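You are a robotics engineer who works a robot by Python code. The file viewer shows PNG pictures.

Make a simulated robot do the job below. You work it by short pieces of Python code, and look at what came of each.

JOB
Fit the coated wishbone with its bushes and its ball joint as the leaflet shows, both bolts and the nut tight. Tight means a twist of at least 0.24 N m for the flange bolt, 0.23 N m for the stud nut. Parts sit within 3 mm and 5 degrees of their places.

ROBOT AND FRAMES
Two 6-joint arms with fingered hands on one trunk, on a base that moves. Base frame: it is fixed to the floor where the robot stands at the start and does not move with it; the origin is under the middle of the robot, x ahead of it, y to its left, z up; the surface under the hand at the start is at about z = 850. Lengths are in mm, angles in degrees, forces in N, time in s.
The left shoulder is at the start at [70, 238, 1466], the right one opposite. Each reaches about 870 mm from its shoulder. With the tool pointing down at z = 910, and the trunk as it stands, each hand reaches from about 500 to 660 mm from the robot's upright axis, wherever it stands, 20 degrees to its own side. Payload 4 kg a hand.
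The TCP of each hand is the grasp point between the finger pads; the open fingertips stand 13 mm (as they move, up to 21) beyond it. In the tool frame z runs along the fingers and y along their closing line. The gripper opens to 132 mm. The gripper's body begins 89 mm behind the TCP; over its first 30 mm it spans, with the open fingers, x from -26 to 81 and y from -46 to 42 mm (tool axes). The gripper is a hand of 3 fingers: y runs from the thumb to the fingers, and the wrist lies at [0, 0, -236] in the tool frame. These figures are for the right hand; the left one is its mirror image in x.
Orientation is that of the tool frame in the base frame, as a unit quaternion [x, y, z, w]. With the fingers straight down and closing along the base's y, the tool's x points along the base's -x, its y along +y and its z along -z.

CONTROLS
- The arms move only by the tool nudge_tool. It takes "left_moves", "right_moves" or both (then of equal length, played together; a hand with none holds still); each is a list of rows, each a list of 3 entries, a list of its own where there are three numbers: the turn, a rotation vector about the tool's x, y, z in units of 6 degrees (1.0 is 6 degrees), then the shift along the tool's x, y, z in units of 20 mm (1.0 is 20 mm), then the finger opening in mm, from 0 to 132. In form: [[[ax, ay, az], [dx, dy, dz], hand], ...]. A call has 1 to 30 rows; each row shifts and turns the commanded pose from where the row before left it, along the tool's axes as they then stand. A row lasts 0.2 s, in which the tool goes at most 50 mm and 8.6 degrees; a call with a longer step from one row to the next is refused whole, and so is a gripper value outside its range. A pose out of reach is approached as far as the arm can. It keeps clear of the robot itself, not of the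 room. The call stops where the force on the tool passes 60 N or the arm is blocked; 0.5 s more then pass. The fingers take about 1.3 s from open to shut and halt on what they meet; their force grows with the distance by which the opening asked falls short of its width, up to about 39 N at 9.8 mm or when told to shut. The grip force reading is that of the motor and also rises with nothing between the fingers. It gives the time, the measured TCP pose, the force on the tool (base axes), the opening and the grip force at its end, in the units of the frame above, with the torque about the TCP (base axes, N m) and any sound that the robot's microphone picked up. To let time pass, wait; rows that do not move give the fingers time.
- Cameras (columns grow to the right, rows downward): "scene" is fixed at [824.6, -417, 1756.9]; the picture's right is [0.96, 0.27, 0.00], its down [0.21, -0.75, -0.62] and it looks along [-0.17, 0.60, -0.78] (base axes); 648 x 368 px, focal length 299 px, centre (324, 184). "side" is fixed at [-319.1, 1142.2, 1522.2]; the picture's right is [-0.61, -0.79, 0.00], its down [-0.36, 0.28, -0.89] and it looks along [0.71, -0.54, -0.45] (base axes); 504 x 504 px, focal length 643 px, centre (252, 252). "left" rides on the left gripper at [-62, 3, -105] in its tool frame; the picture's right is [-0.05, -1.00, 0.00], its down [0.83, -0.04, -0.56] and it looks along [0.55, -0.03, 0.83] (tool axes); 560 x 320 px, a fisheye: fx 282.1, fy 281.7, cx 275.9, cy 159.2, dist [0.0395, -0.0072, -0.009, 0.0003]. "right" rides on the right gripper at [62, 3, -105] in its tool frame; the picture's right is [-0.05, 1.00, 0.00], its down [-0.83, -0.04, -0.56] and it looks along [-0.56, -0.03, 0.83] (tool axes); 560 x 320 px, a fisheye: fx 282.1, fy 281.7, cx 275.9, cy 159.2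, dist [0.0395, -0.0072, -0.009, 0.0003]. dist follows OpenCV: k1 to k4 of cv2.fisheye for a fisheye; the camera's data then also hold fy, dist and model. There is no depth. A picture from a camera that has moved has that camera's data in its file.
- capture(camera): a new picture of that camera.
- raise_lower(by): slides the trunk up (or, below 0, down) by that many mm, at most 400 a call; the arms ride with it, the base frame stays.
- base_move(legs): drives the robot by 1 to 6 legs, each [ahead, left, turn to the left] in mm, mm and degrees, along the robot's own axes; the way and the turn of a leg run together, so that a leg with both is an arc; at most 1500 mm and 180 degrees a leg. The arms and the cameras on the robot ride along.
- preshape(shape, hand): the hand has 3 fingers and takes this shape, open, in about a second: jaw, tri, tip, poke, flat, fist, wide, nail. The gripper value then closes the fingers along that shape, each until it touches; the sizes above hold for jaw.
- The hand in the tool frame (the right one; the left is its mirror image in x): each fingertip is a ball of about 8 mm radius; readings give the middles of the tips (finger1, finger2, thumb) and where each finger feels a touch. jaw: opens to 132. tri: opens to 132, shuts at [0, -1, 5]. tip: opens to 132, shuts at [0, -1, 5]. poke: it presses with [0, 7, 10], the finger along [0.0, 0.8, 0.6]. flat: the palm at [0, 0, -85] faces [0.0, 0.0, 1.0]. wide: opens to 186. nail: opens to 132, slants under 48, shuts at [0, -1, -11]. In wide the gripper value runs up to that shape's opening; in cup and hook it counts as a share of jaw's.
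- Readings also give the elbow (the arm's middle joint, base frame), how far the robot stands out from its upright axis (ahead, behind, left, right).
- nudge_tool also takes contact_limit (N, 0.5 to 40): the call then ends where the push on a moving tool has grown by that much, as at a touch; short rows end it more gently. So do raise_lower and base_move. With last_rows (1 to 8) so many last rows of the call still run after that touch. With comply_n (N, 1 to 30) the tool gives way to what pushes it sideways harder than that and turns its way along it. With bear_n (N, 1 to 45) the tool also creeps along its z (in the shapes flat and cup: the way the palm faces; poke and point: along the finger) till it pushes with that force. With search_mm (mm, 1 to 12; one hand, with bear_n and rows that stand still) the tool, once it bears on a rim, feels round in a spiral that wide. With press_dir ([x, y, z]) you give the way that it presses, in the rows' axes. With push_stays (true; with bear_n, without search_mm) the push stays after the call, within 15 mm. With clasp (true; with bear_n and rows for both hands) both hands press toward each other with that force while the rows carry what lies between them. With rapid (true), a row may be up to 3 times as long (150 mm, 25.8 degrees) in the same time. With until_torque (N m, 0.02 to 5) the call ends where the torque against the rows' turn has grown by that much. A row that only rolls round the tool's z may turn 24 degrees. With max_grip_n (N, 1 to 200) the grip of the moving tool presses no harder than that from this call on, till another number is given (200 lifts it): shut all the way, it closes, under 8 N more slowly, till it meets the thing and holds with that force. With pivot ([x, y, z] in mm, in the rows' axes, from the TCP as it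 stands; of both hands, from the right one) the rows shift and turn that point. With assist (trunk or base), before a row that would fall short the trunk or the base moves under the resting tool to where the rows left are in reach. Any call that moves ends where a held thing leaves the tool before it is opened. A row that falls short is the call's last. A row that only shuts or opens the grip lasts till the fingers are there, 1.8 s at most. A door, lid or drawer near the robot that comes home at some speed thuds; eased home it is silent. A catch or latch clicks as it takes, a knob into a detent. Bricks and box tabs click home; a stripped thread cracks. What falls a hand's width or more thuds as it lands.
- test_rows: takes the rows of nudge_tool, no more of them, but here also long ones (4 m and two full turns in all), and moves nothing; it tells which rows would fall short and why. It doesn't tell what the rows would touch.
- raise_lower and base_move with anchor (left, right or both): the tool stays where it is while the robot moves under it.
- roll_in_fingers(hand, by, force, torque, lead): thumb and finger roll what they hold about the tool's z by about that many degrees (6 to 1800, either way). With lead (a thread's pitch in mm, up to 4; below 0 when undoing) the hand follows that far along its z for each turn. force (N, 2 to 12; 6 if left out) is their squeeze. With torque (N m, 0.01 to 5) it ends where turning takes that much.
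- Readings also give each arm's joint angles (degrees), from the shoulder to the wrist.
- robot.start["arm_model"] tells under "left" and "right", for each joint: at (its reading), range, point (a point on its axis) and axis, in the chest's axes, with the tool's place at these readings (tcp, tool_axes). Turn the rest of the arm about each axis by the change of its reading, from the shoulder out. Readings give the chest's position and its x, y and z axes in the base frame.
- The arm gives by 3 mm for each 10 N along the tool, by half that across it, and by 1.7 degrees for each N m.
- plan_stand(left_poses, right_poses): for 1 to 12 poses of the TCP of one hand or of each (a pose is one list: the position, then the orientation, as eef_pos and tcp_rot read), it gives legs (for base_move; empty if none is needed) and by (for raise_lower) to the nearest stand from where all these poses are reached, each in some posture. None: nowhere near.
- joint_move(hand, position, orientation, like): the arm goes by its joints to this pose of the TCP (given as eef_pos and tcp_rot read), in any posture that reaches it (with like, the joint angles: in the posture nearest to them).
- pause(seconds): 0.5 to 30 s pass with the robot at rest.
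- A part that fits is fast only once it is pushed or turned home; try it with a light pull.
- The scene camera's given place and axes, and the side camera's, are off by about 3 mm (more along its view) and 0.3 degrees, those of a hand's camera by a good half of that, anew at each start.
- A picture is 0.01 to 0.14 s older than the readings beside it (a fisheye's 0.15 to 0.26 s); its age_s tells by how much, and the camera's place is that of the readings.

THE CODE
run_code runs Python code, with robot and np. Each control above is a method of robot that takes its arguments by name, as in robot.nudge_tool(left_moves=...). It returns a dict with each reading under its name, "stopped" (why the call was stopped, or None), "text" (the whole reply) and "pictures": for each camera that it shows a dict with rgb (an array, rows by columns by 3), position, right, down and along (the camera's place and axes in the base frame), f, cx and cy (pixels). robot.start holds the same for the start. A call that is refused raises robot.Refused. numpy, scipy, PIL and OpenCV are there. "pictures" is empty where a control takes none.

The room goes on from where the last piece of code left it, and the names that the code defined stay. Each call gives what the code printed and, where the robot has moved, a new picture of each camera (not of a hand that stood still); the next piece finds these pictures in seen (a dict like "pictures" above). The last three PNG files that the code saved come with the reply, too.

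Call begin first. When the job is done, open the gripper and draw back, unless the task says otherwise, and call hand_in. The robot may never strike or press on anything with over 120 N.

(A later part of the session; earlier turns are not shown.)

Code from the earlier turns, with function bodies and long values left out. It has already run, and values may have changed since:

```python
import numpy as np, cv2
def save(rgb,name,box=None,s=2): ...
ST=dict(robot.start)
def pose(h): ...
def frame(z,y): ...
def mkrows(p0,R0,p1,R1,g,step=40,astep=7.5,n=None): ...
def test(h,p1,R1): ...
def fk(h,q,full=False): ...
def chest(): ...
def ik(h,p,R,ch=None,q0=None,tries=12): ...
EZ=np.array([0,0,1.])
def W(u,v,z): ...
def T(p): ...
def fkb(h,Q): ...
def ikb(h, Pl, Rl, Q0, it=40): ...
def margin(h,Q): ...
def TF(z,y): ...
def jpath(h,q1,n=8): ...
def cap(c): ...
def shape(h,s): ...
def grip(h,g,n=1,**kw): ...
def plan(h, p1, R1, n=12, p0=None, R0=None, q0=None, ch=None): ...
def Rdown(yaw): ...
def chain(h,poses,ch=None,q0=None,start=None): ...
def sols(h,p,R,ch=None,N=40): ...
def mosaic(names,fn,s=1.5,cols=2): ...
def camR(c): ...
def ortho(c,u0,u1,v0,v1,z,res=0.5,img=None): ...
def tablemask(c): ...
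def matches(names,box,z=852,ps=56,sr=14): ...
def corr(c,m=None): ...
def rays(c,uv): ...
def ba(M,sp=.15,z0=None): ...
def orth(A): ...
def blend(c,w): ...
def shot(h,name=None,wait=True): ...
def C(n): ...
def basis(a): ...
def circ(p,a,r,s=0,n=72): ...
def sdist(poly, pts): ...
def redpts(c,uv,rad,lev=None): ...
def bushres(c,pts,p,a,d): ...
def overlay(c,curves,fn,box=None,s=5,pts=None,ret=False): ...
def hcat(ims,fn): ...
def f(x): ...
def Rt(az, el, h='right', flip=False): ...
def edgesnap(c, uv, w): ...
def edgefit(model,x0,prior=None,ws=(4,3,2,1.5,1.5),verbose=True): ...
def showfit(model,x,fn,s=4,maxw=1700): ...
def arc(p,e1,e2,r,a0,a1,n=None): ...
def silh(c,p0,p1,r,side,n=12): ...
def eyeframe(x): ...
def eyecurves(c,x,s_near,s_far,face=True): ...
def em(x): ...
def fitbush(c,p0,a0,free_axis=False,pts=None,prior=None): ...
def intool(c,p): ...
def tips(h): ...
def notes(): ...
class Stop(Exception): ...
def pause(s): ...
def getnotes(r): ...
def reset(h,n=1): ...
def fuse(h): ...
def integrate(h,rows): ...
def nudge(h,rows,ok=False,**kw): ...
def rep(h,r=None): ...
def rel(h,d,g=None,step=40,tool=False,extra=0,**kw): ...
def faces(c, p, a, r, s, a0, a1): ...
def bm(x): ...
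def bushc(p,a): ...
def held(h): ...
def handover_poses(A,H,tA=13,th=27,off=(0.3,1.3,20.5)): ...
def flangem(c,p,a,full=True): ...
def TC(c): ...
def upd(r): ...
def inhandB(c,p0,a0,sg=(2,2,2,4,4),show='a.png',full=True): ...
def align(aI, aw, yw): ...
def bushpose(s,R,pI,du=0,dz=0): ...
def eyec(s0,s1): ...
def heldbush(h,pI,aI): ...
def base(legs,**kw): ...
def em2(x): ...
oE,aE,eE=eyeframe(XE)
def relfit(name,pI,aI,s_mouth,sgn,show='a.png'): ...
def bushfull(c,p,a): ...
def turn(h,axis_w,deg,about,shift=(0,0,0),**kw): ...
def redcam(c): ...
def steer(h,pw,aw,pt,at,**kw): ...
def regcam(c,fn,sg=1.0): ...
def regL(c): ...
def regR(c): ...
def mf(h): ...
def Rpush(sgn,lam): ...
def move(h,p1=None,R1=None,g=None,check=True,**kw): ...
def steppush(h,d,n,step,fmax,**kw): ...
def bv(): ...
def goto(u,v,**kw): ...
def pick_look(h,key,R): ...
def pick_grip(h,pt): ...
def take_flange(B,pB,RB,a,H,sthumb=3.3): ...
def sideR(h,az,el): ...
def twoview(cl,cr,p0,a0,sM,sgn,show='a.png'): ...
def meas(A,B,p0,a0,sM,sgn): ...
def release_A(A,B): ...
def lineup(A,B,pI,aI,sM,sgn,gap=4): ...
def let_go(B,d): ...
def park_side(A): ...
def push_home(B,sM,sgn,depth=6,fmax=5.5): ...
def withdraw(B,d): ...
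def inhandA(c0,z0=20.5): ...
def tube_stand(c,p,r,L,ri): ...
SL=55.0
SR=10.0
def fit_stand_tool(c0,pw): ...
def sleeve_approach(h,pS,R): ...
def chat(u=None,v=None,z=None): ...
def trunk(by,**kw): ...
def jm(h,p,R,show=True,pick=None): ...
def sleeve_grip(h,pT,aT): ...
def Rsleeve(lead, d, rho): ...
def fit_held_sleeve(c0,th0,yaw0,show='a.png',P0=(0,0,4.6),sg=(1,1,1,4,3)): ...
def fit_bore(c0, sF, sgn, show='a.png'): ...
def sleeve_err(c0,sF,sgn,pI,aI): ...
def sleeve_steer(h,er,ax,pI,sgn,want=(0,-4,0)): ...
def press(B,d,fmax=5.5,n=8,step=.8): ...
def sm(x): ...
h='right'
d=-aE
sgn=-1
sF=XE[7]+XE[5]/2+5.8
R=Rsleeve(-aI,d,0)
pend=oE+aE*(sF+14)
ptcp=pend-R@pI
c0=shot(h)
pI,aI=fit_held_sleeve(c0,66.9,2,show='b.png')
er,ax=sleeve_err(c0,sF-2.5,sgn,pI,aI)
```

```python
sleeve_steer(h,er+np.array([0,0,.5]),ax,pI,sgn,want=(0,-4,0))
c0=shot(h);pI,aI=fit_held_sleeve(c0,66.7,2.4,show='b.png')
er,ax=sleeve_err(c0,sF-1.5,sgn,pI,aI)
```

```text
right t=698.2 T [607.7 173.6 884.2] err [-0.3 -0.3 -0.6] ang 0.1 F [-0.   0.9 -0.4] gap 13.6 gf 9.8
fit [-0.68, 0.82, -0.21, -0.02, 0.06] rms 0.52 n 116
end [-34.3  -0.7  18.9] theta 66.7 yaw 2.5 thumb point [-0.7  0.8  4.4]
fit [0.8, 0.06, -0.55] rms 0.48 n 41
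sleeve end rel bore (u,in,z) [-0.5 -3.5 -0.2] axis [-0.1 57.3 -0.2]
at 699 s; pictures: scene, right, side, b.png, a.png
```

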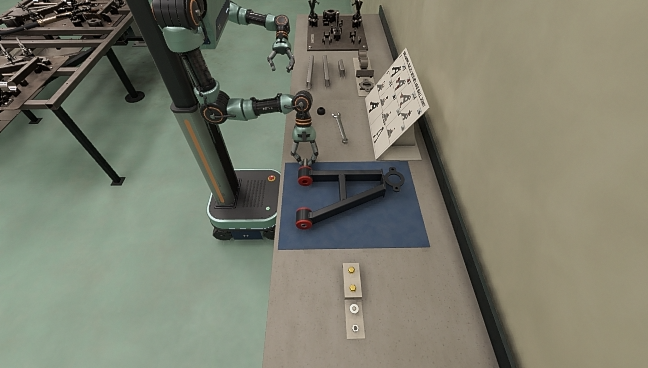

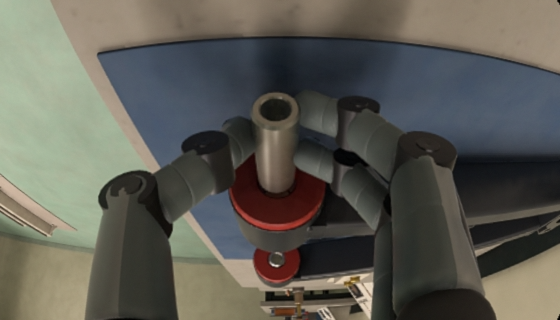

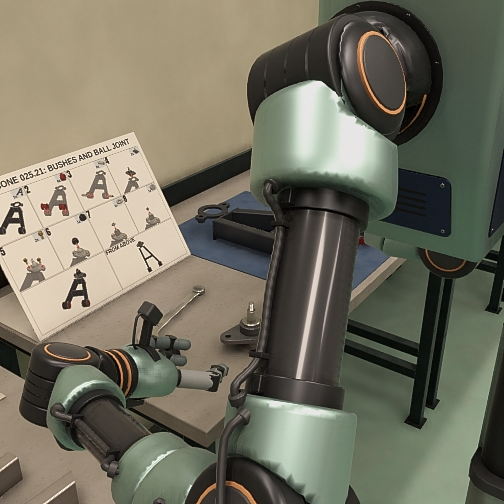

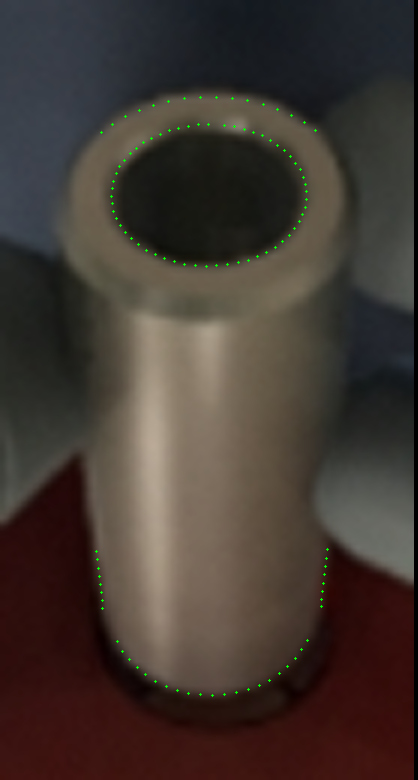

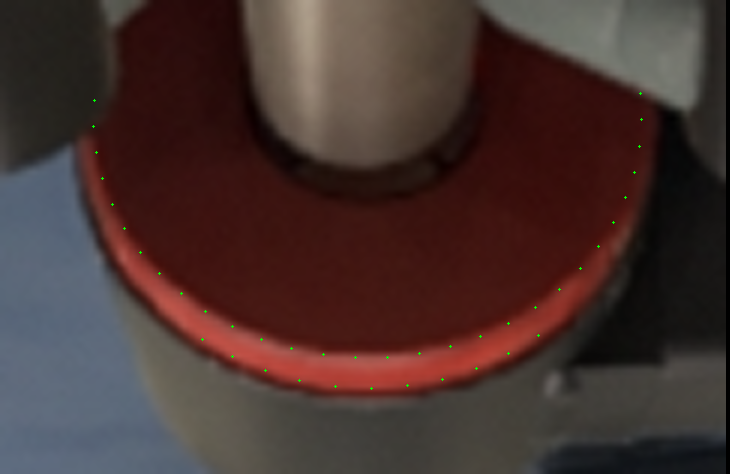

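```python
rel(h,[.4,0,0]);steppush(h,d,14,1.5,3)
```

```text
right t=699.2 T [609.5 174.3 884.6] F [-0.9  0.2 -0.8] Tq [0.03, -0.02, 0.01] gap 13.6 gf 9.5
  [608.7 172.8 884.5] [-0.4  0.2 -0.6] 13.6 [[10.9, 9.5, 3.6], [-10.6, 9.3, 6.1], [-0.1, -8.8, 3.7]]
  [607.7 171.9 884.8] [ 0.  -0.  -1.2] 13.6 [[10.1, 9.7, 2.5], [-11.1, 9.7, 5.4], [0.5, -8.6, 4.6]]
  [608.2 169.3 884.4] [ 0.2 -0.  -0.6] 13.6 [[10.6, 10.7, 2.3], [-10.6, 9.9, 6.3], [-0.1, -8.4, 4.0]]
  [608.6 167.2 885. ] [ 0.2  0.1 -1.2] 13.6 [[10.9, 9.6, 2.7], [-10.8, 10.2, 5.4], [0.1, -9.1, 3.9]]
  [609.7 166.  885. ] [ 0.  -0.1 -0.7] 13.6 [[10.4, 10.0, 2.3], [-11.0, 9.1, 5.7], [0.1, -9.2, 4.2]]
  [609.3 165.1 884.8] [-0.   0.  -0.2] 14.0 [[10.2, 10.5, 1.9], [-10.6, 8.6, 6.3], [0.3, -9.2, 3.7]]
  [609.3 162.7 884.7] [ 0.1  0.2 -0.3] 14.0 [[10.9, 10.1, 2.1], [-10.6, 8.6, 6.2], [-0.2, -9.5, 3.2]]
  [608.9 162.2 884.8] [-0.3  0.3 -1.1] 14.0 [[11.9, 10.2, 2.5], [-11.5, 8.8, 5.9], [0.9, -9.4, 3.4]]
  [610.5 160.3 885. ] [ 0.1  0.3 -0.6] 14.0 [[10.8, 9.9, 1.9], [-10.4, 9.3, 6.6], [-0.2, -9.0, 4.3]]
  [610.2 157.9 884.5] [-0.2  0.1 -0.6] 14.0 [[11.2, 9.7, 2.4], [-11.2, 9.5, 6.4], [0.7, -8.4, 3.9]]
  [608.9 156.3 884.9] [-0.2 -0.1 -0.3] 14.0 [[11.7, 9.8, 2.2], [-11.0, 8.2, 5.7], [-0.3, -9.0, 4.0]]
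  [609.3 156.3 884.2] [-0.7  0.3 -0.5] 14.0 [[11.0, 10.8, 1.6], [-11.4, 8.5, 5.8], [-0.5, -9.4, 3.6]]
  [608.2 154.9 883.7] [-0.1  0.1 -0.2] 14.0 [[11.1, 10.2, 2.2], [-11.6, 9.4, 6.3], [-0.2, -9.9, 4.4]]
  [610.2 154.8 884.5] [-0.3  0.1 -0.8] 14.0 [[10.9, 10.8, 2.1], [-11.1, 8.2, 6.0], [0.9, -9.2, 4.3]]
at 712 s; pictures: scene, right, side
```

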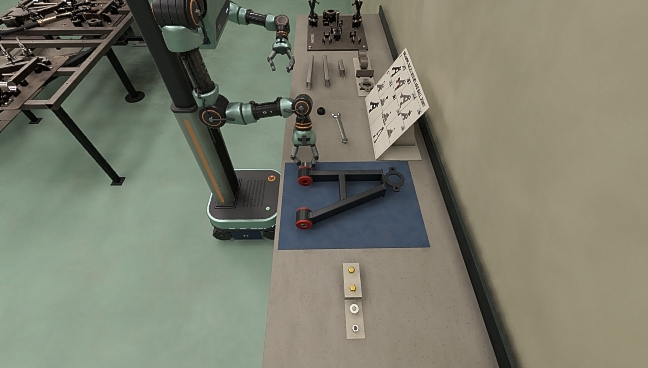

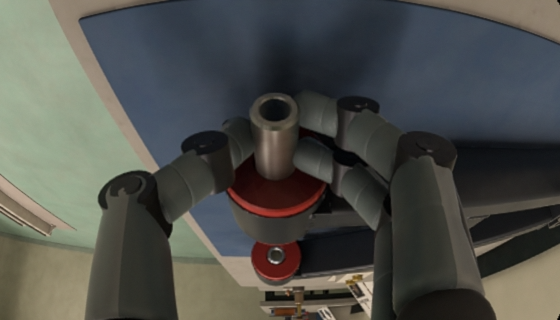

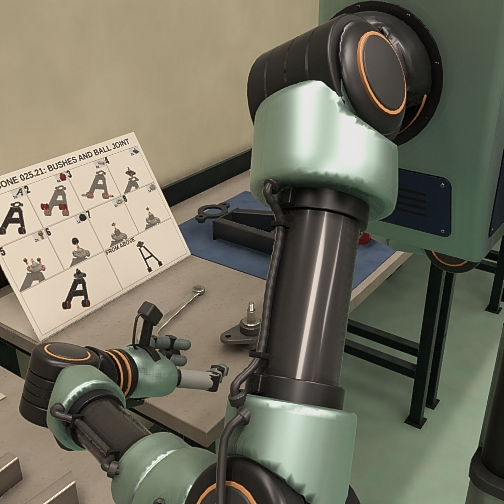

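```python
steppush(h,d,4,1,1.8)
```

```text
[608.3 151.8 885.8] [-0.3  0.1 -0.6] 14.0 [[10.9, 9.9, 2.3], [-10.8, 8.6, 5.8], [0.3, -8.6, 4.1]]
  [608.  151.6 884.6] [-0.2  1.  -0.6] 14.1 [[11.0, 9.8, 1.6], [-11.9, 9.8, 6.4], [0.8, -8.9, 3.2]]
  [608.  151.5 884.7] [ 0.2  3.5 -1.7] 14.1 [[11.8, 9.7, 2.0], [-13.1, 11.4, 8.5], [-0.2, -9.5, 4.0]]
at 715 s; pictures: scene, side
```

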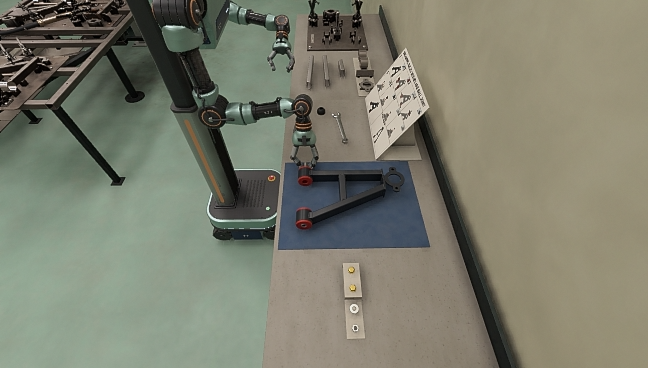

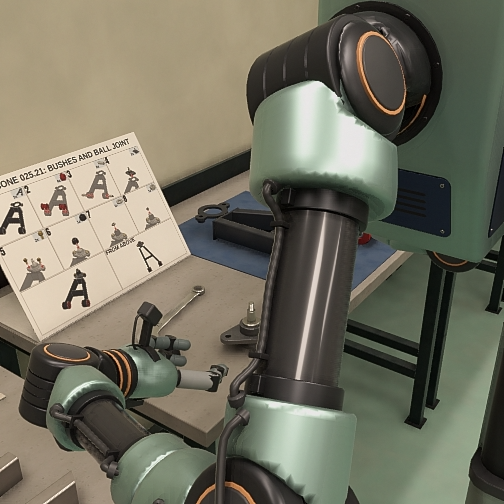

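```python
rel(h,[0,1.5,0],extra=2)
grip(h,0,max_grip_n=2,n=3,ok=True);tips(h)
grip(h,23,n=3,ok=True);tips(h)
grip(h,50,n=2,ok=True,max_grip_n=30);tips(h)
c0=shot(h);save(c0['rgb'],'a.png',box=(200,70,360,290),s=4)
```

```text
right t=715.3 T [607.9 151.5 884.8] F [ 0.4  3.1 -1.6] Tq [0.02, 0.01, 0.06] gap 14.1 gf 9.2
   tips [[12.7, 15.7, 5.2], [-12.4, 14.3, 5.5], [0.2, -17.4, 4.9]] touch [[10.0, 9.7, 1.5], [-14.2, 11.0, 9.8], [-1.5, -9.6, 3.9]] gap 13.4 gf 2.2
   tips [[12.2, 17.9, 4.4], [-11.7, 18.9, 5.5], [0.4, -21.8, 4.0]] touch [None, [-15.8, 17.9, 14.1], None] gap 22.7 gf 0.1
   tips [[11.9, 33.0, 5.8], [-11.8, 33.7, 4.8], [-0.6, -33.6, 5.0]] touch None gap 50.4 gf 0.0
at 719 s; pictures: scene, right, side, a.png
```

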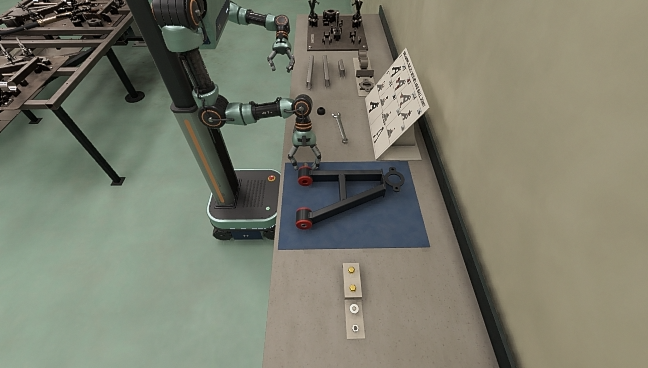

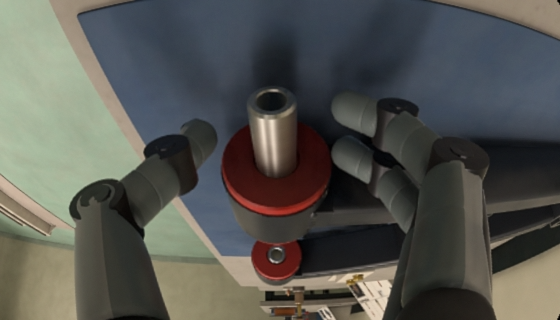

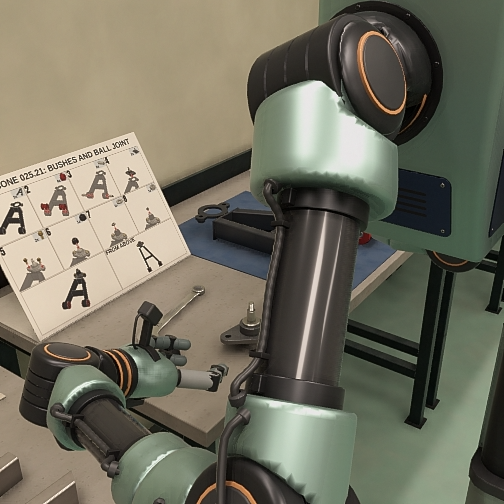

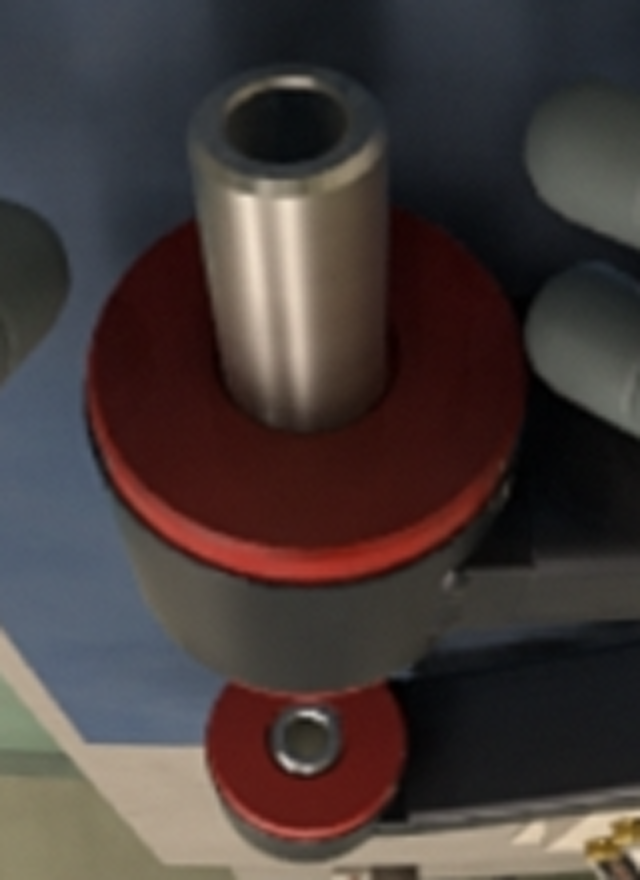

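```python
print(SL,SR,sF)
rel(h,[0,15,60],step=15)
RP=Rpush(sgn,25);tipT=np.array([0,50,5.3])
ptip=oE+aE*(sF+SL-19+8+8)-EZ*4.5
pP=ptip-RP@tipT;print(T(ptip),T(pP),'thumb',T(pP+RP@np.array([0,-50,4.5])))
chain(h,[(pP+EZ*60,RP),(pP,RP),(pP+d*48+EZ*5,RP)])
```

```text
55.0 10.0 131.80926576093944
right t=720.7 T [609.4 168.2 944.7] F [-0.4  0.2 -1. ] Tq [0.01, 0.03, 0.03] gap 50.3 gf 0.2
[608.9 183.8 875.8] [609.1 140.7 901.7] thumb [609.2  93.5 918.8]
   [609.1 140.7 961.7] err 0.0 margin 4.5 [   1.4    5.9    0.   110.4  -20.5 -110.5  -97.8]
   [609.1 140.7 901.7] err 0.0 margin 5.4 [  -0.7    4.9    0.   101.7  -20.5 -100.3  -94. ]
   [609.2  92.7 906.7] err 0.0 margin 14.5 [  -0.7   14.5    0.   101.1  -10.7 -100.3  -92. ]
at 721 s; pictures: scene, right, side
```

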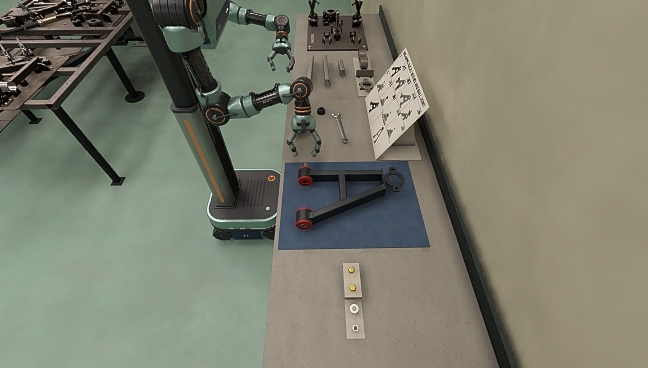

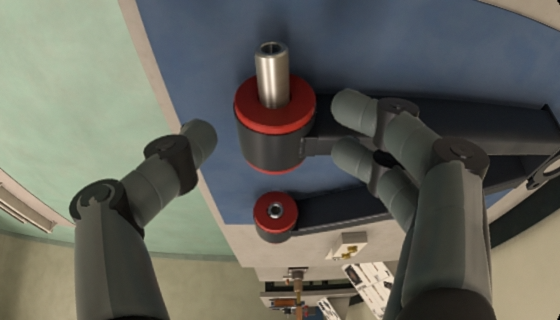

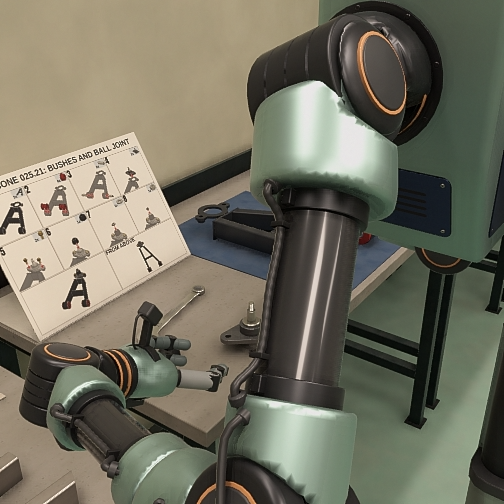

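```python
RP=Rpush(sgn,28);pP=ptip-RP@tipT;print(T(pP),'thumb',T(pP+RP@np.array([0,-50,4.5])))
move(h,pP+EZ*55,RP,g=84,step=20,astep=8);tips(h)
move(h,pP+EZ*15,RP,step=15)
move(h,pP,RP,step=5,contact_limit=2.5);tips(h)
c0=shot(h);save(c0['rgb'],'a.png',box=(200,40,500,280),s=3)
```

```text
[609.1 142.1 903.9] thumb [609.2  95.9 923.4]
right t=723.4 T [608.5 142.2 958.5] err [-0.6  0.1 -0.4] ang 0.5 F [-0.6  0.3 -0.2] gap 81.9 gf 0.0
   tips [[11.6, 49.9, 5.3], [-12.0, 49.5, 5.6], [-0.5, -51.0, 4.1]] touch None gap 81.9 gf 0.0
right t=724.3 T [608.8 141.  919.5] err [-0.3 -1.1  0.6] ang 0.4 F [ 0.6 -0.3  0.2] gap 81.9 gf 0.0
right t=725.6 T [607.8 142.1 903.9] err [-1.2 -0.  -0. ] ang 0.4 F [-0.1 -0.8 -0.4] gap 81.9 gf 0.0
   tips [[11.6, 49.9, 5.3], [-12.0, 49.5, 5.6], [-0.5, -51.0, 4.1]] touch None gap 81.9 gf 0.0
at 726 s; pictures: scene, right, side, a.png
```

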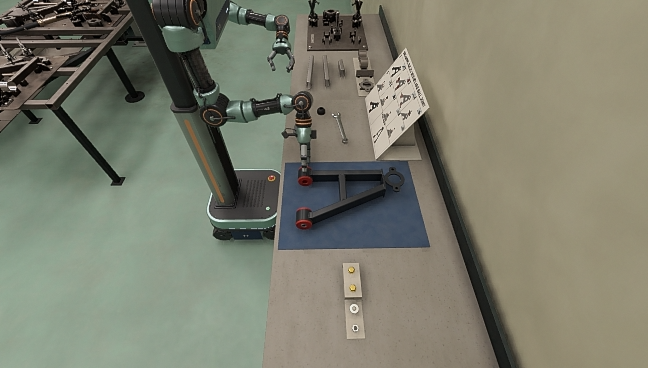

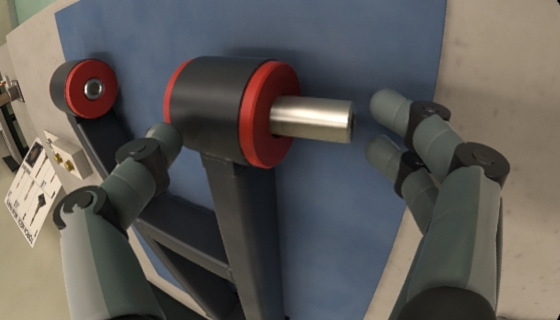

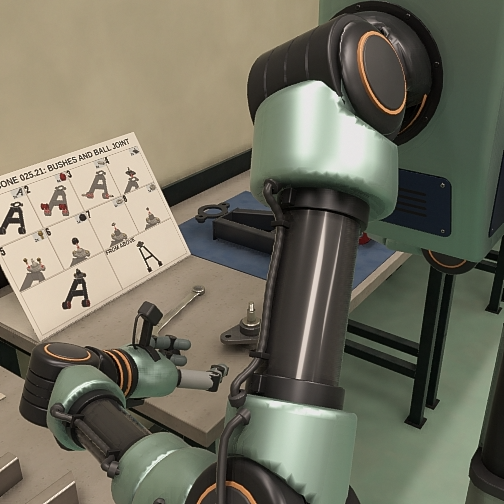

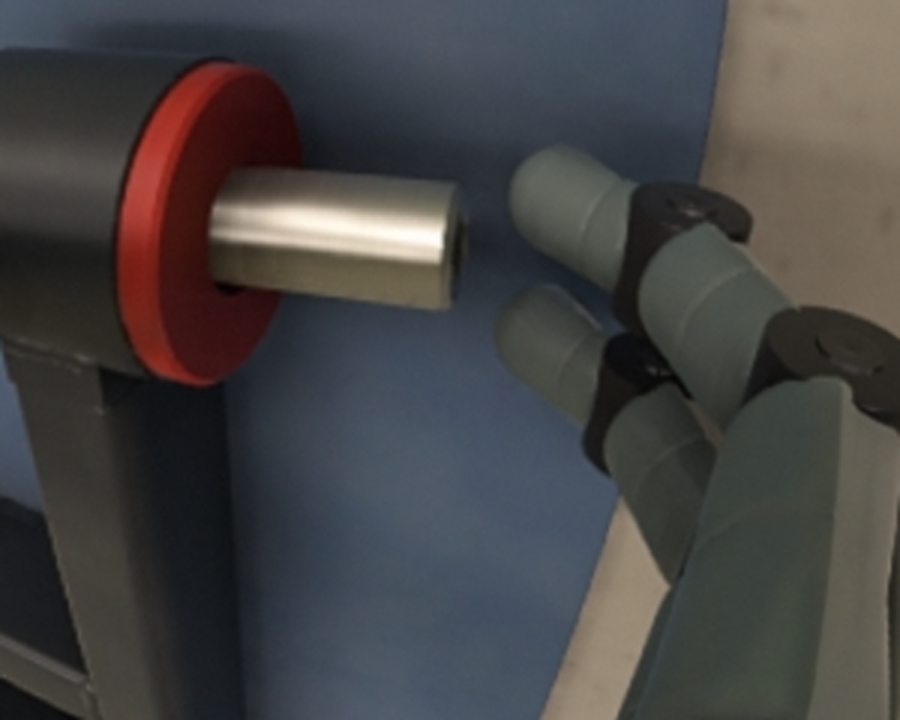

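```python
steppush(h,d,2,3,2.5)
steppush(h,d+.33*EZ,7,2,3)
c0=shot(h);save(c0['rgb'],'a.png',box=(200,40,500,280),s=3)
```

```text
[607.8 136.9 904.5] [0.  0.  0.2] 81.9 None
  [607.8 135.7 903.1] [ 0.  -0.2 -0.2] 81.9 None
  [609.5 133.2 904.5] [-0.  -0.1 -0.4] 81.9 None
  [607.9 131.6 904.5] [0.2 0.5 0. ] 84.0 [[9.3, 44.0, 8.0], None, None]
  [609.  130.3 905.3] [-0.   0.6  0. ] 85.8 [[8.9, 44.1, 8.3], [-8.1, 43.6, 9.8], None]
  [608.2 128.9 905.9] [0.2 0.1 0. ] 83.2 None
  [607.9 127.2 906.1] [-0.3  0.5 -0.3] 83.9 None
  [609.  125.6 907.1] [ 0.1  0.3 -0.1] 83.9 None
  [607.  122.5 907.5] [ 0.2  0.5 -0.1] 83.9 None
at 735 s; pictures: scene, right, side, a.png
```

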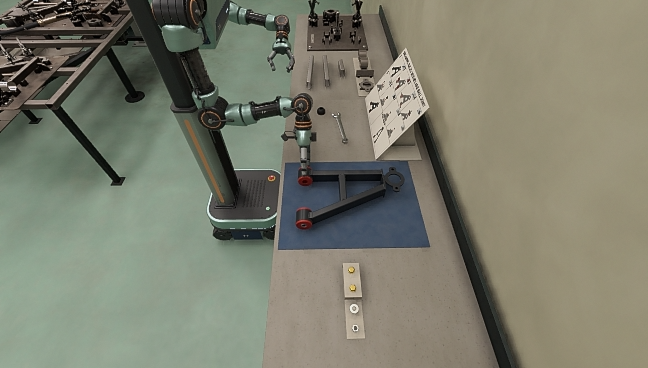

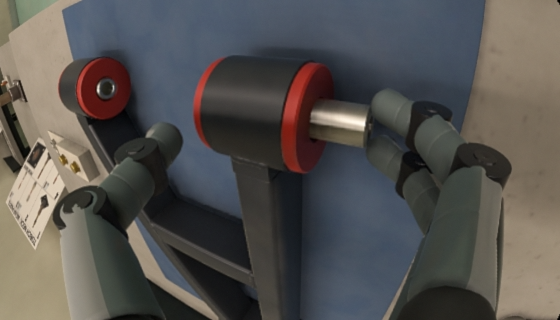

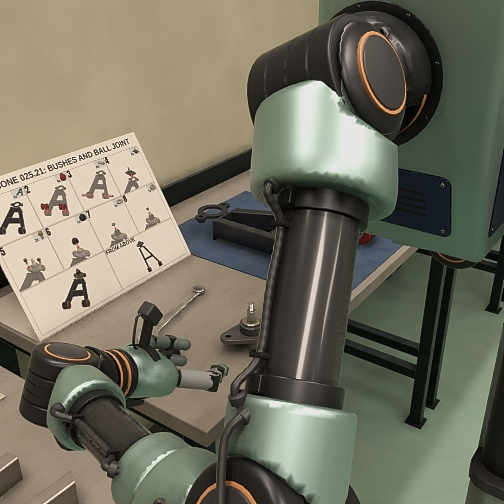

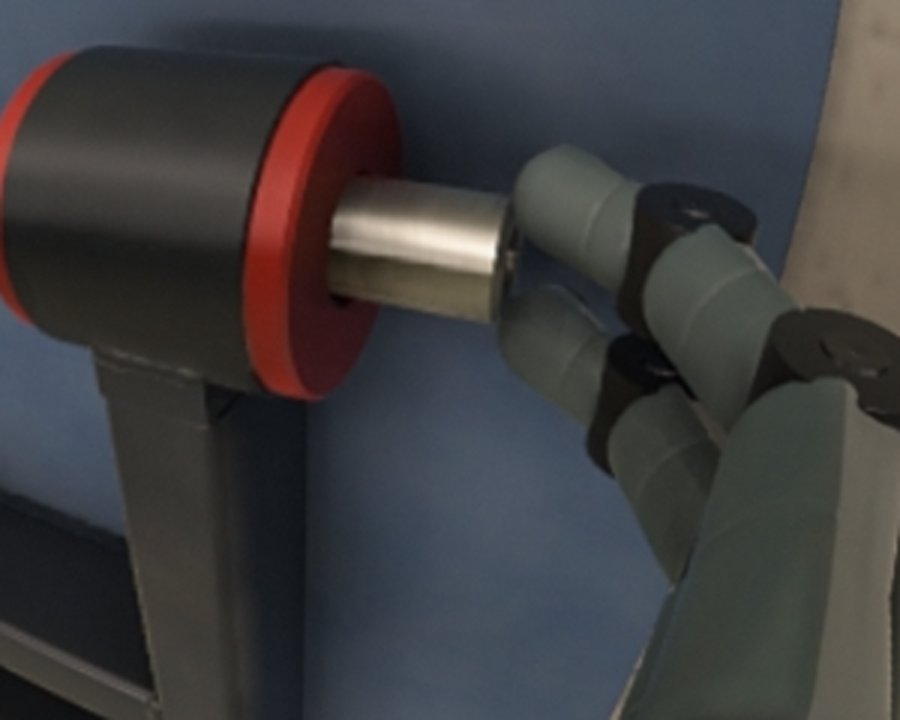

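```python
rel(h,[0.5,0,0])
r=rel(h,T(d*30),step=1.5,contact_limit=2.5,ok=True);print(r['stopped']);tips(h)
steppush(h,d,3,.7,3)
c0=shot(h);save(c0['rgb'],'a.png',box=(200,40,500,280),s=3)
```

```text
right t=735.6 T [609.1 122.5 908.5] F [ 0.2  0.9 -0.4] Tq [-0.02, -0.03, 0.03] gap 83.9 gf 0.1
   !! ["stopped in row 20 (right hand): the force on the tool changed by as much as was asked; the commanded pose now lies on the row's line, as far along as the tool got"]
right t=740.2 T [609.   96.  909.2] F [1.1 3.2 0.7] Tq [0.11, 0.01, -0.06] gap 86.2 gf 0.2
stopped in row 20 (right hand): the force on the tool changed by as much as was asked; the commanded pose now lies on the row's line, as far along as the tool got
   tips [[12.1, 51.0, 5.6], [-12.1, 51.0, 5.7], [-0.5, -51.0, 4.1]] touch [[11.0, 45.7, 8.7], [-11.1, 45.3, 9.1], None] gap 86.2 gf 0.2
  [608.9  96.  908.7] [ 0.1  3.7 -0.5] 84.5 [[10.6, 45.6, 8.2], [-11.3, 45.7, 8.0], None]
at 742 s; pictures: scene, right, side, a.png
```

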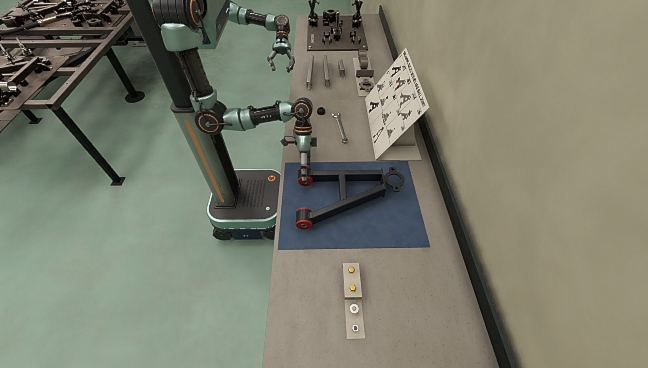

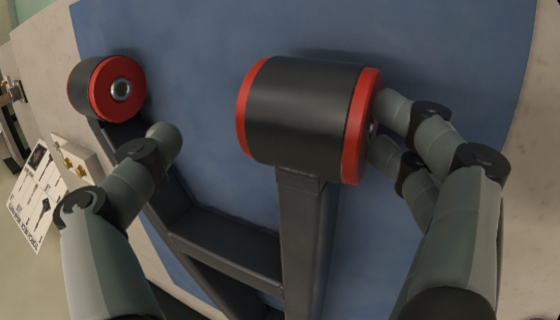

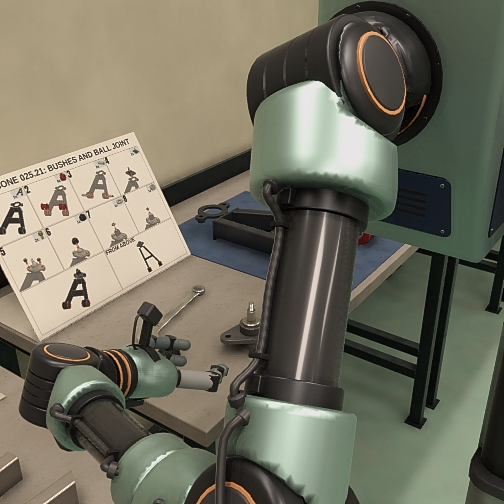

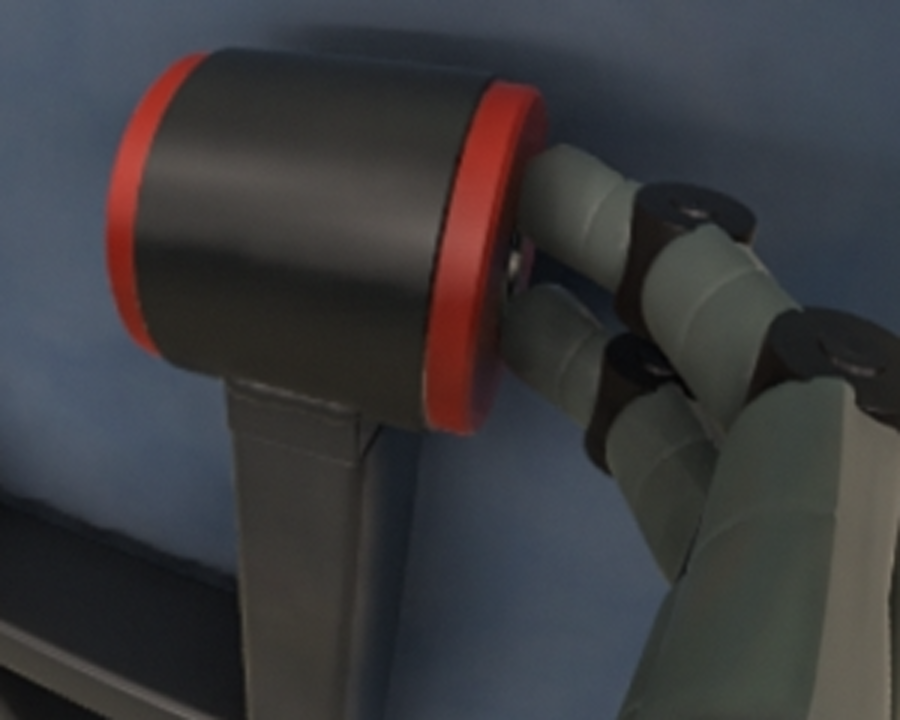

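```python
rel(h,[0,28,3],step=7)
c0=shot(h,'sl_out1');save(c0['rgb'],'a.png',box=(220,40,400,200),s=5)
rel(h,[0,0,50],step=15)
move(h,W(609,5,945),Rdown(90),step=25,astep=6);print(ST['right_joint angles'])
c0=shot(h,'sl_in1');save(c0['rgb'],'b.png',s=2)
```

```text
right t=743.2 T [609.5 124.2 910.2] F [ 0.3  0.  -0.7] Tq [-0.05, -0.02, 0.01] gap 83.3 gf 0.1
right t=744.9 T [608.9 123.3 962.1] F [ 0.9 -0.7  0.4] Tq [-0.0, 0.02, 0.0] gap 82.9 gf 0.0
right t=746.6 T [608.6   2.9 944.4] err [-0.4 -2.1 -0.6] ang 0.3 F [-0.2 -0.9  0.6] gap 82.9 gf 0.0
[-2.3, 51.6, 0.0, 92.7, 51.7, -89.1, -87.7]
at 747 s; pictures: scene, right, side, a.png, b.png
```

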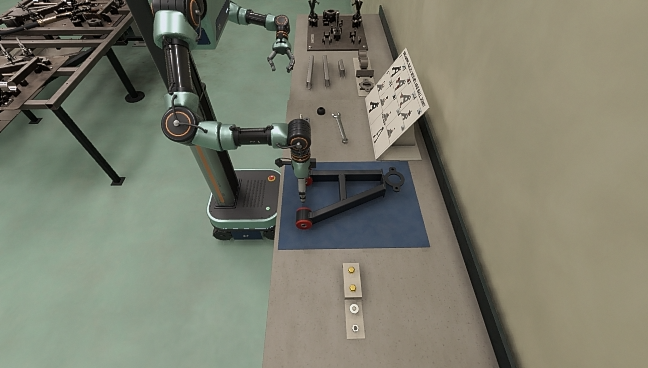

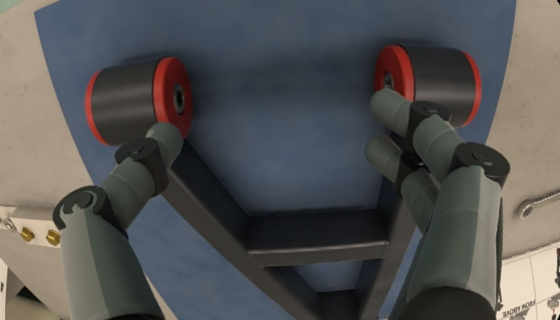

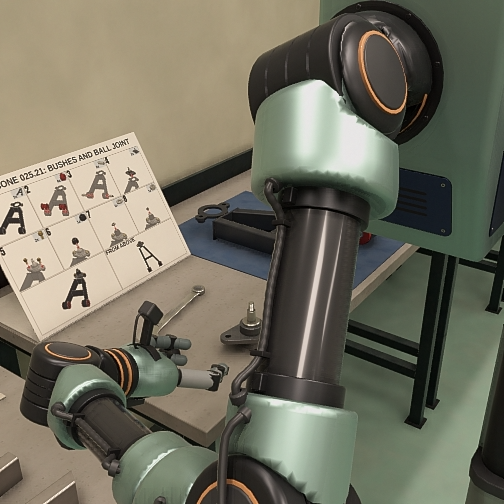

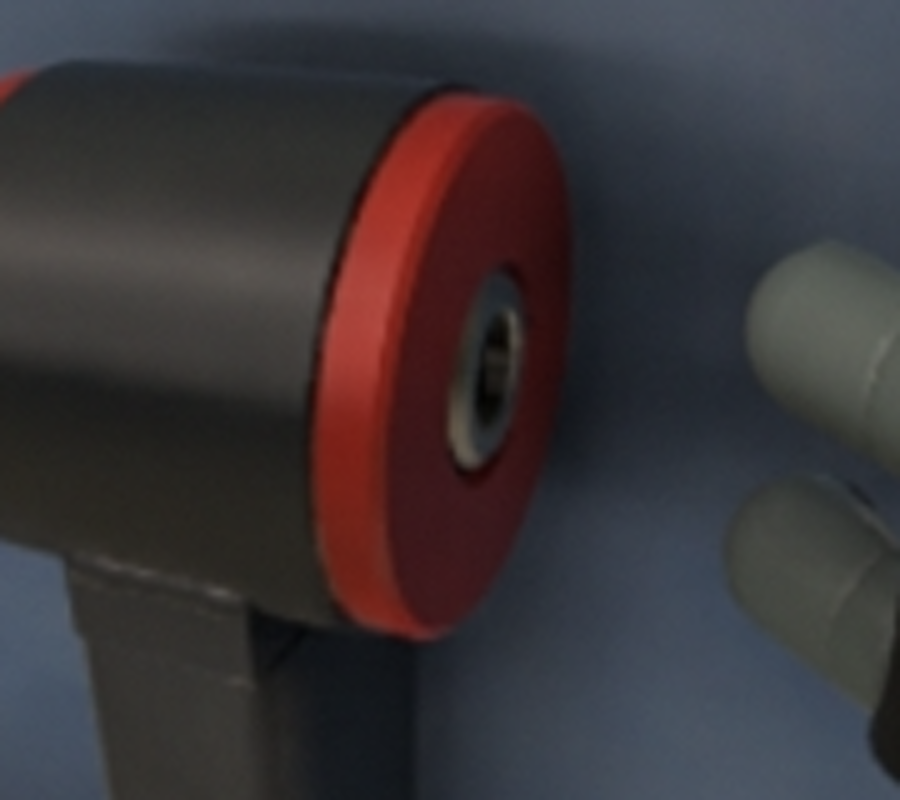

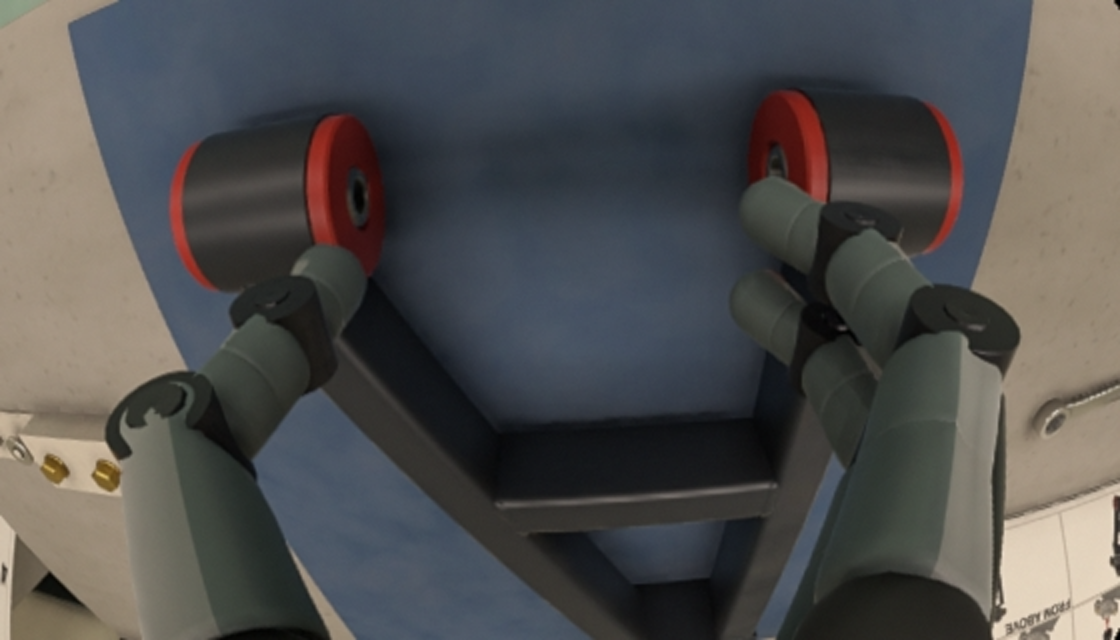

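```python
move(h,W(615,22,945),Rdown(90),g=130,step=25,astep=6)
c0=shot(h,'sl_in2');save(c0['rgb'],'b.png',box=(300,20,470,160),s=6)
```

```text
right t=747.7 T [616.1  22.1 944.9] err [ 1.1  0.1 -0.1] ang 0.2 F [-0.2  0.2  0.7] gap 117.4 gf 0.0
at 748 s; pictures: scene, right, side, b.png
```

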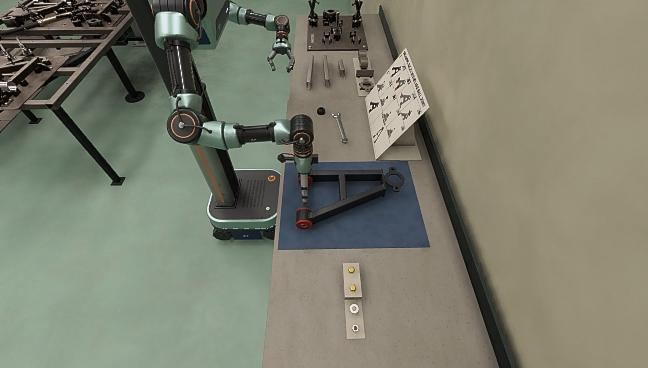

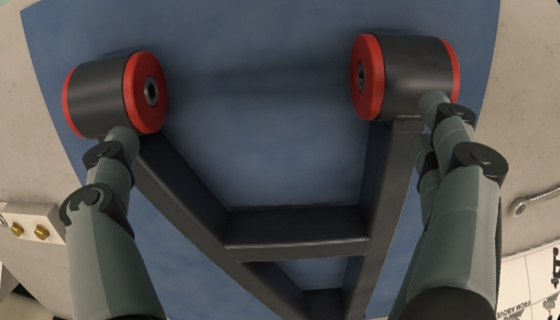

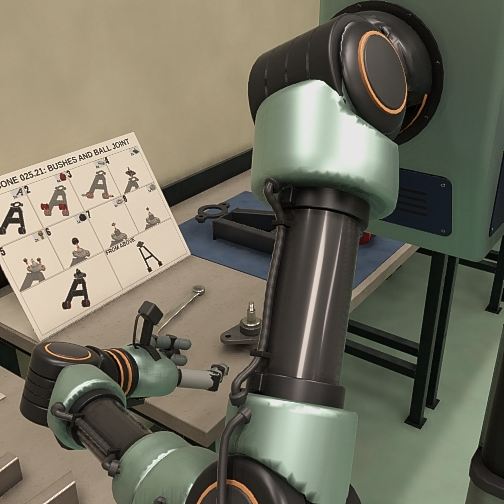

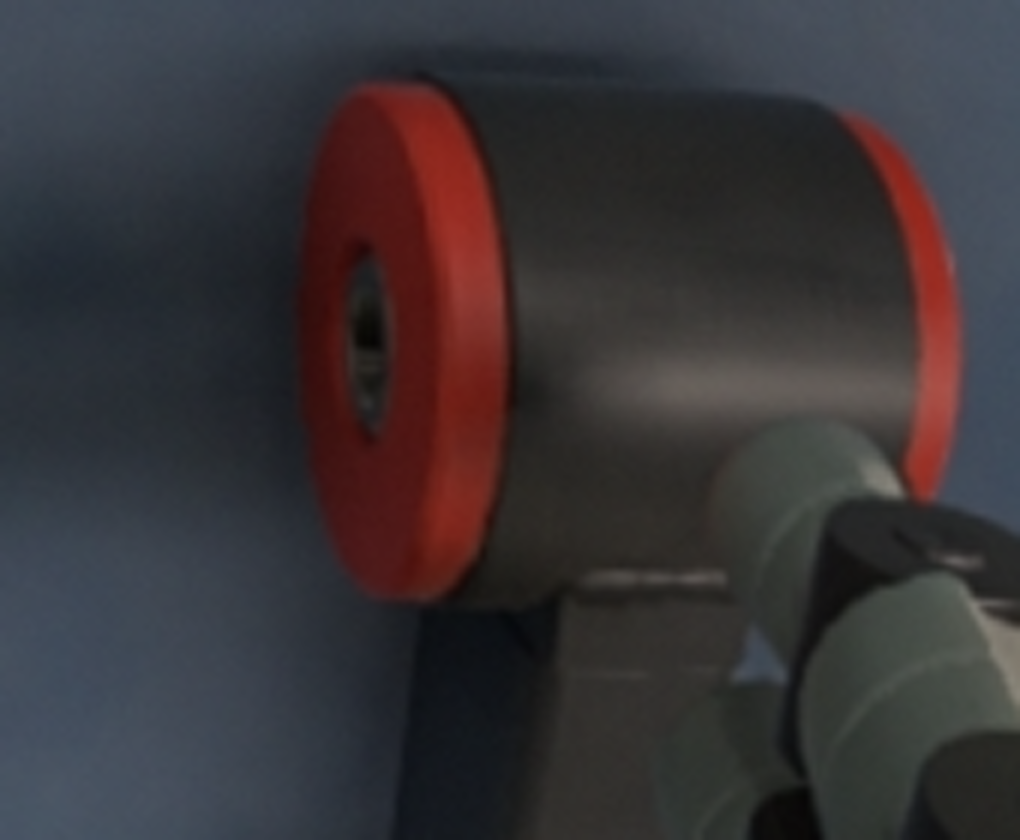

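```python
print(ST['stands out'],ST['chest position'],ST['right_elbow'],ST['left_elbow'],bv())
for ub in (340,370,400):
  for cz in (1380,1420,1460):
    out=[]
    for z in (905,950,1000):
        p=W(943,62,z);R_=Rdown(90)
        e,m,q=plan(h,p,R_,p0=p+EZ*2,R0=R_,q0=np.array([25,0,0,70,0,-95,-90.]),ch=chat(ub+T(chest()[0])[0]-bv()[0],300,cz))
        out.append((round(float(e),1),float(m),q[3]))
    print(ub,cz,out)
```

```text
[455.0, 254.0, 509.0, 563.0] [46.4, 541.5, 1403.5] [277.1, 111.8, 1189.3] [-98.1, 950.1, 1164.0] [198.6 506.1]
340 1380 [(0.0, 8.8, np.float64(58.026614995025206)), (0.0, 8.8, np.float64(65.0867732687169)), (0.0, 4.1, np.float64(70.73310656527806))]
340 1420 [(0.0, 8.8, np.float64(49.493134173801934)), (0.0, 8.8, np.float64(58.9236744176834)), (0.0, 8.8, np.float64(66.38196189949774))]
340 1460 [(0.0, 8.9, np.float64(36.96443389182289)), (0.0, 8.8, np.float64(50.717031955816566)), (0.0, 8.8, np.float64(60.626236515496494))]
370 1380 [(0.0, 8.8, np.float64(69.03048689546706)), (0.0, 7.8, np.float64(75.26188020587028)), (0.0, 0.1, np.float64(80.41179513532218))]
370 1420 [(0.0, 8.8, np.float64(61.90188416608682)), (0.0, 8.8, np.float64(69.80753696471882)), (0.0, 6.2, np.float64(76.43134603000723))]
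370 1460 [(0.0, 8.8, np.float64(52.6390394243585)), (0.0, 8.8, np.float64(62.89151679302124)), (0.0, 8.8, np.float64(71.29475845101025))]
400 1380 [(0.0, 8.8, np.float64(78.29935024550458)), (0.0, 4.5, np.float64(84.10435969235586)), (18.2, 0.0, np.float64(89.03002291153331))]
400 1420 [(0.0, 8.8, np.float64(71.84346632758289)), (0.0, 8.8, np.float64(79.01567040040439)), (0.0, 2.9, np.float64(85.20833458342145))]
400 1460 [(0.0, 8.8, np.float64(63.839959566256276)), (0.0, 8.8, np.float64(72.7262375906845)), (0.0, 8.8, np.float64(80.39289533066885))]
at 748 s; pictures: none, as the robot has not moved
```

```python
rel(h,[0,0,30]);trunk(28)
move(h,W(690,255,1005),Rdown(90),g=130,step=35)
goto(260,330);print(ST['stands out']);r=goto(360,310);print(r['stopped'],bv(),T(pose(h)[0]))
c0=shot(h,'p1');save(c0['rgb'],'a.png',s=2)
```

```text
right t=749.4 T [613.6  20.7 973.7] F [1.3 0.4 0.3] Tq [-0.03, 0.04, 0.01] gap 130.9 gf 0.2
chest z 1430.4 [ 489.7  660.2 1031.6] [ 613.5   21.2 1002.9]
Traceback (most recent call last):
  File "code132", line 2, in <module>
    move(h,W(690,255,1005),Rdown(90),g=130,step=35)
    ~~~~^^^^^^^^^^^^^^^^^^^^^^^^^^^^^^^^^^^^^^^^^^^
  File "code61", line 10, in move
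    if e>2: raise Stop('plan fails %s %s %s'%(e,m,q))
            ^^^^^^^^^^^^^^^^^^^^^^^^^^^^^^^^^^^^^^^^^
Stop: plan fails 2.5 0.0 [  17.3    1.6    0.    97.9    1.5 -115.   -89.9]
at 750 s; pictures: scene, right, left, side
```

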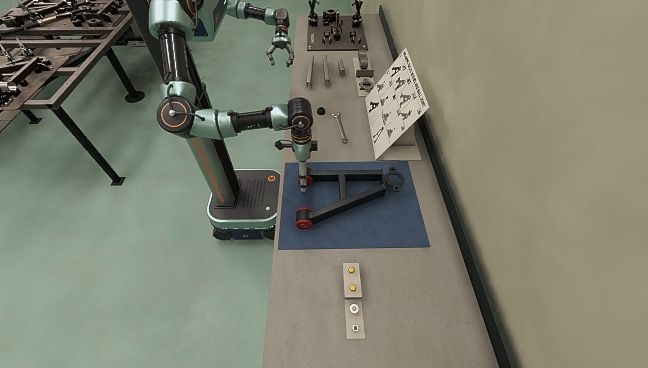

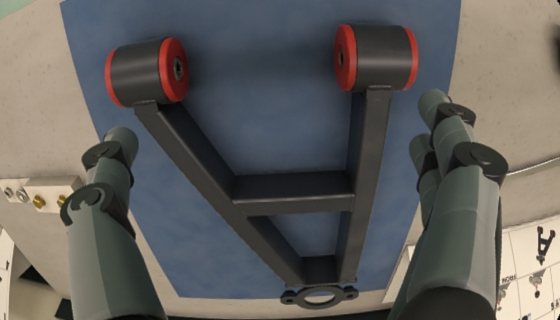

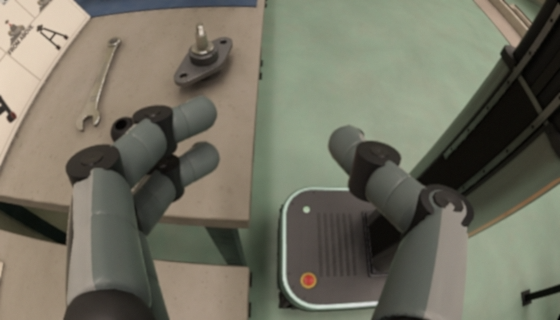

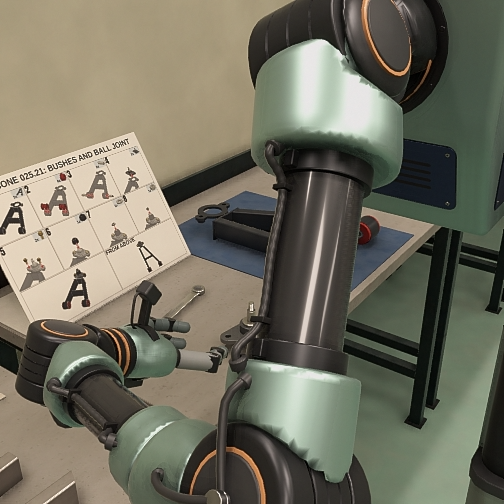

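```python
move(h,W(720,255,985),Rdown(90),g=130,step=35)
goto(260,330);print(ST['stands out']);r=goto(360,310);print(r['stopped'],bv(),T(pose(h)[0]))
c0=shot(h,'p1');save(c0['rgb'],'a.png',s=2)
```

```text
right t=753.1 T [720.6 256.  986.2] err [0.6 1.  1.2] ang 0.2 F [ 0.8 -0.4  0.3] gap 130.9 gf 0.1
base [259.1 326.1] 16.7 chest z 1431.6
[558.0, 265.0, 509.0, 334.0]
base [361.6 314.2] 16.9 chest z 1429.6
None [361.6 314.2] [883.   66.3 984.3]
at 758 s; pictures: scene, right, left, side, a.png
```

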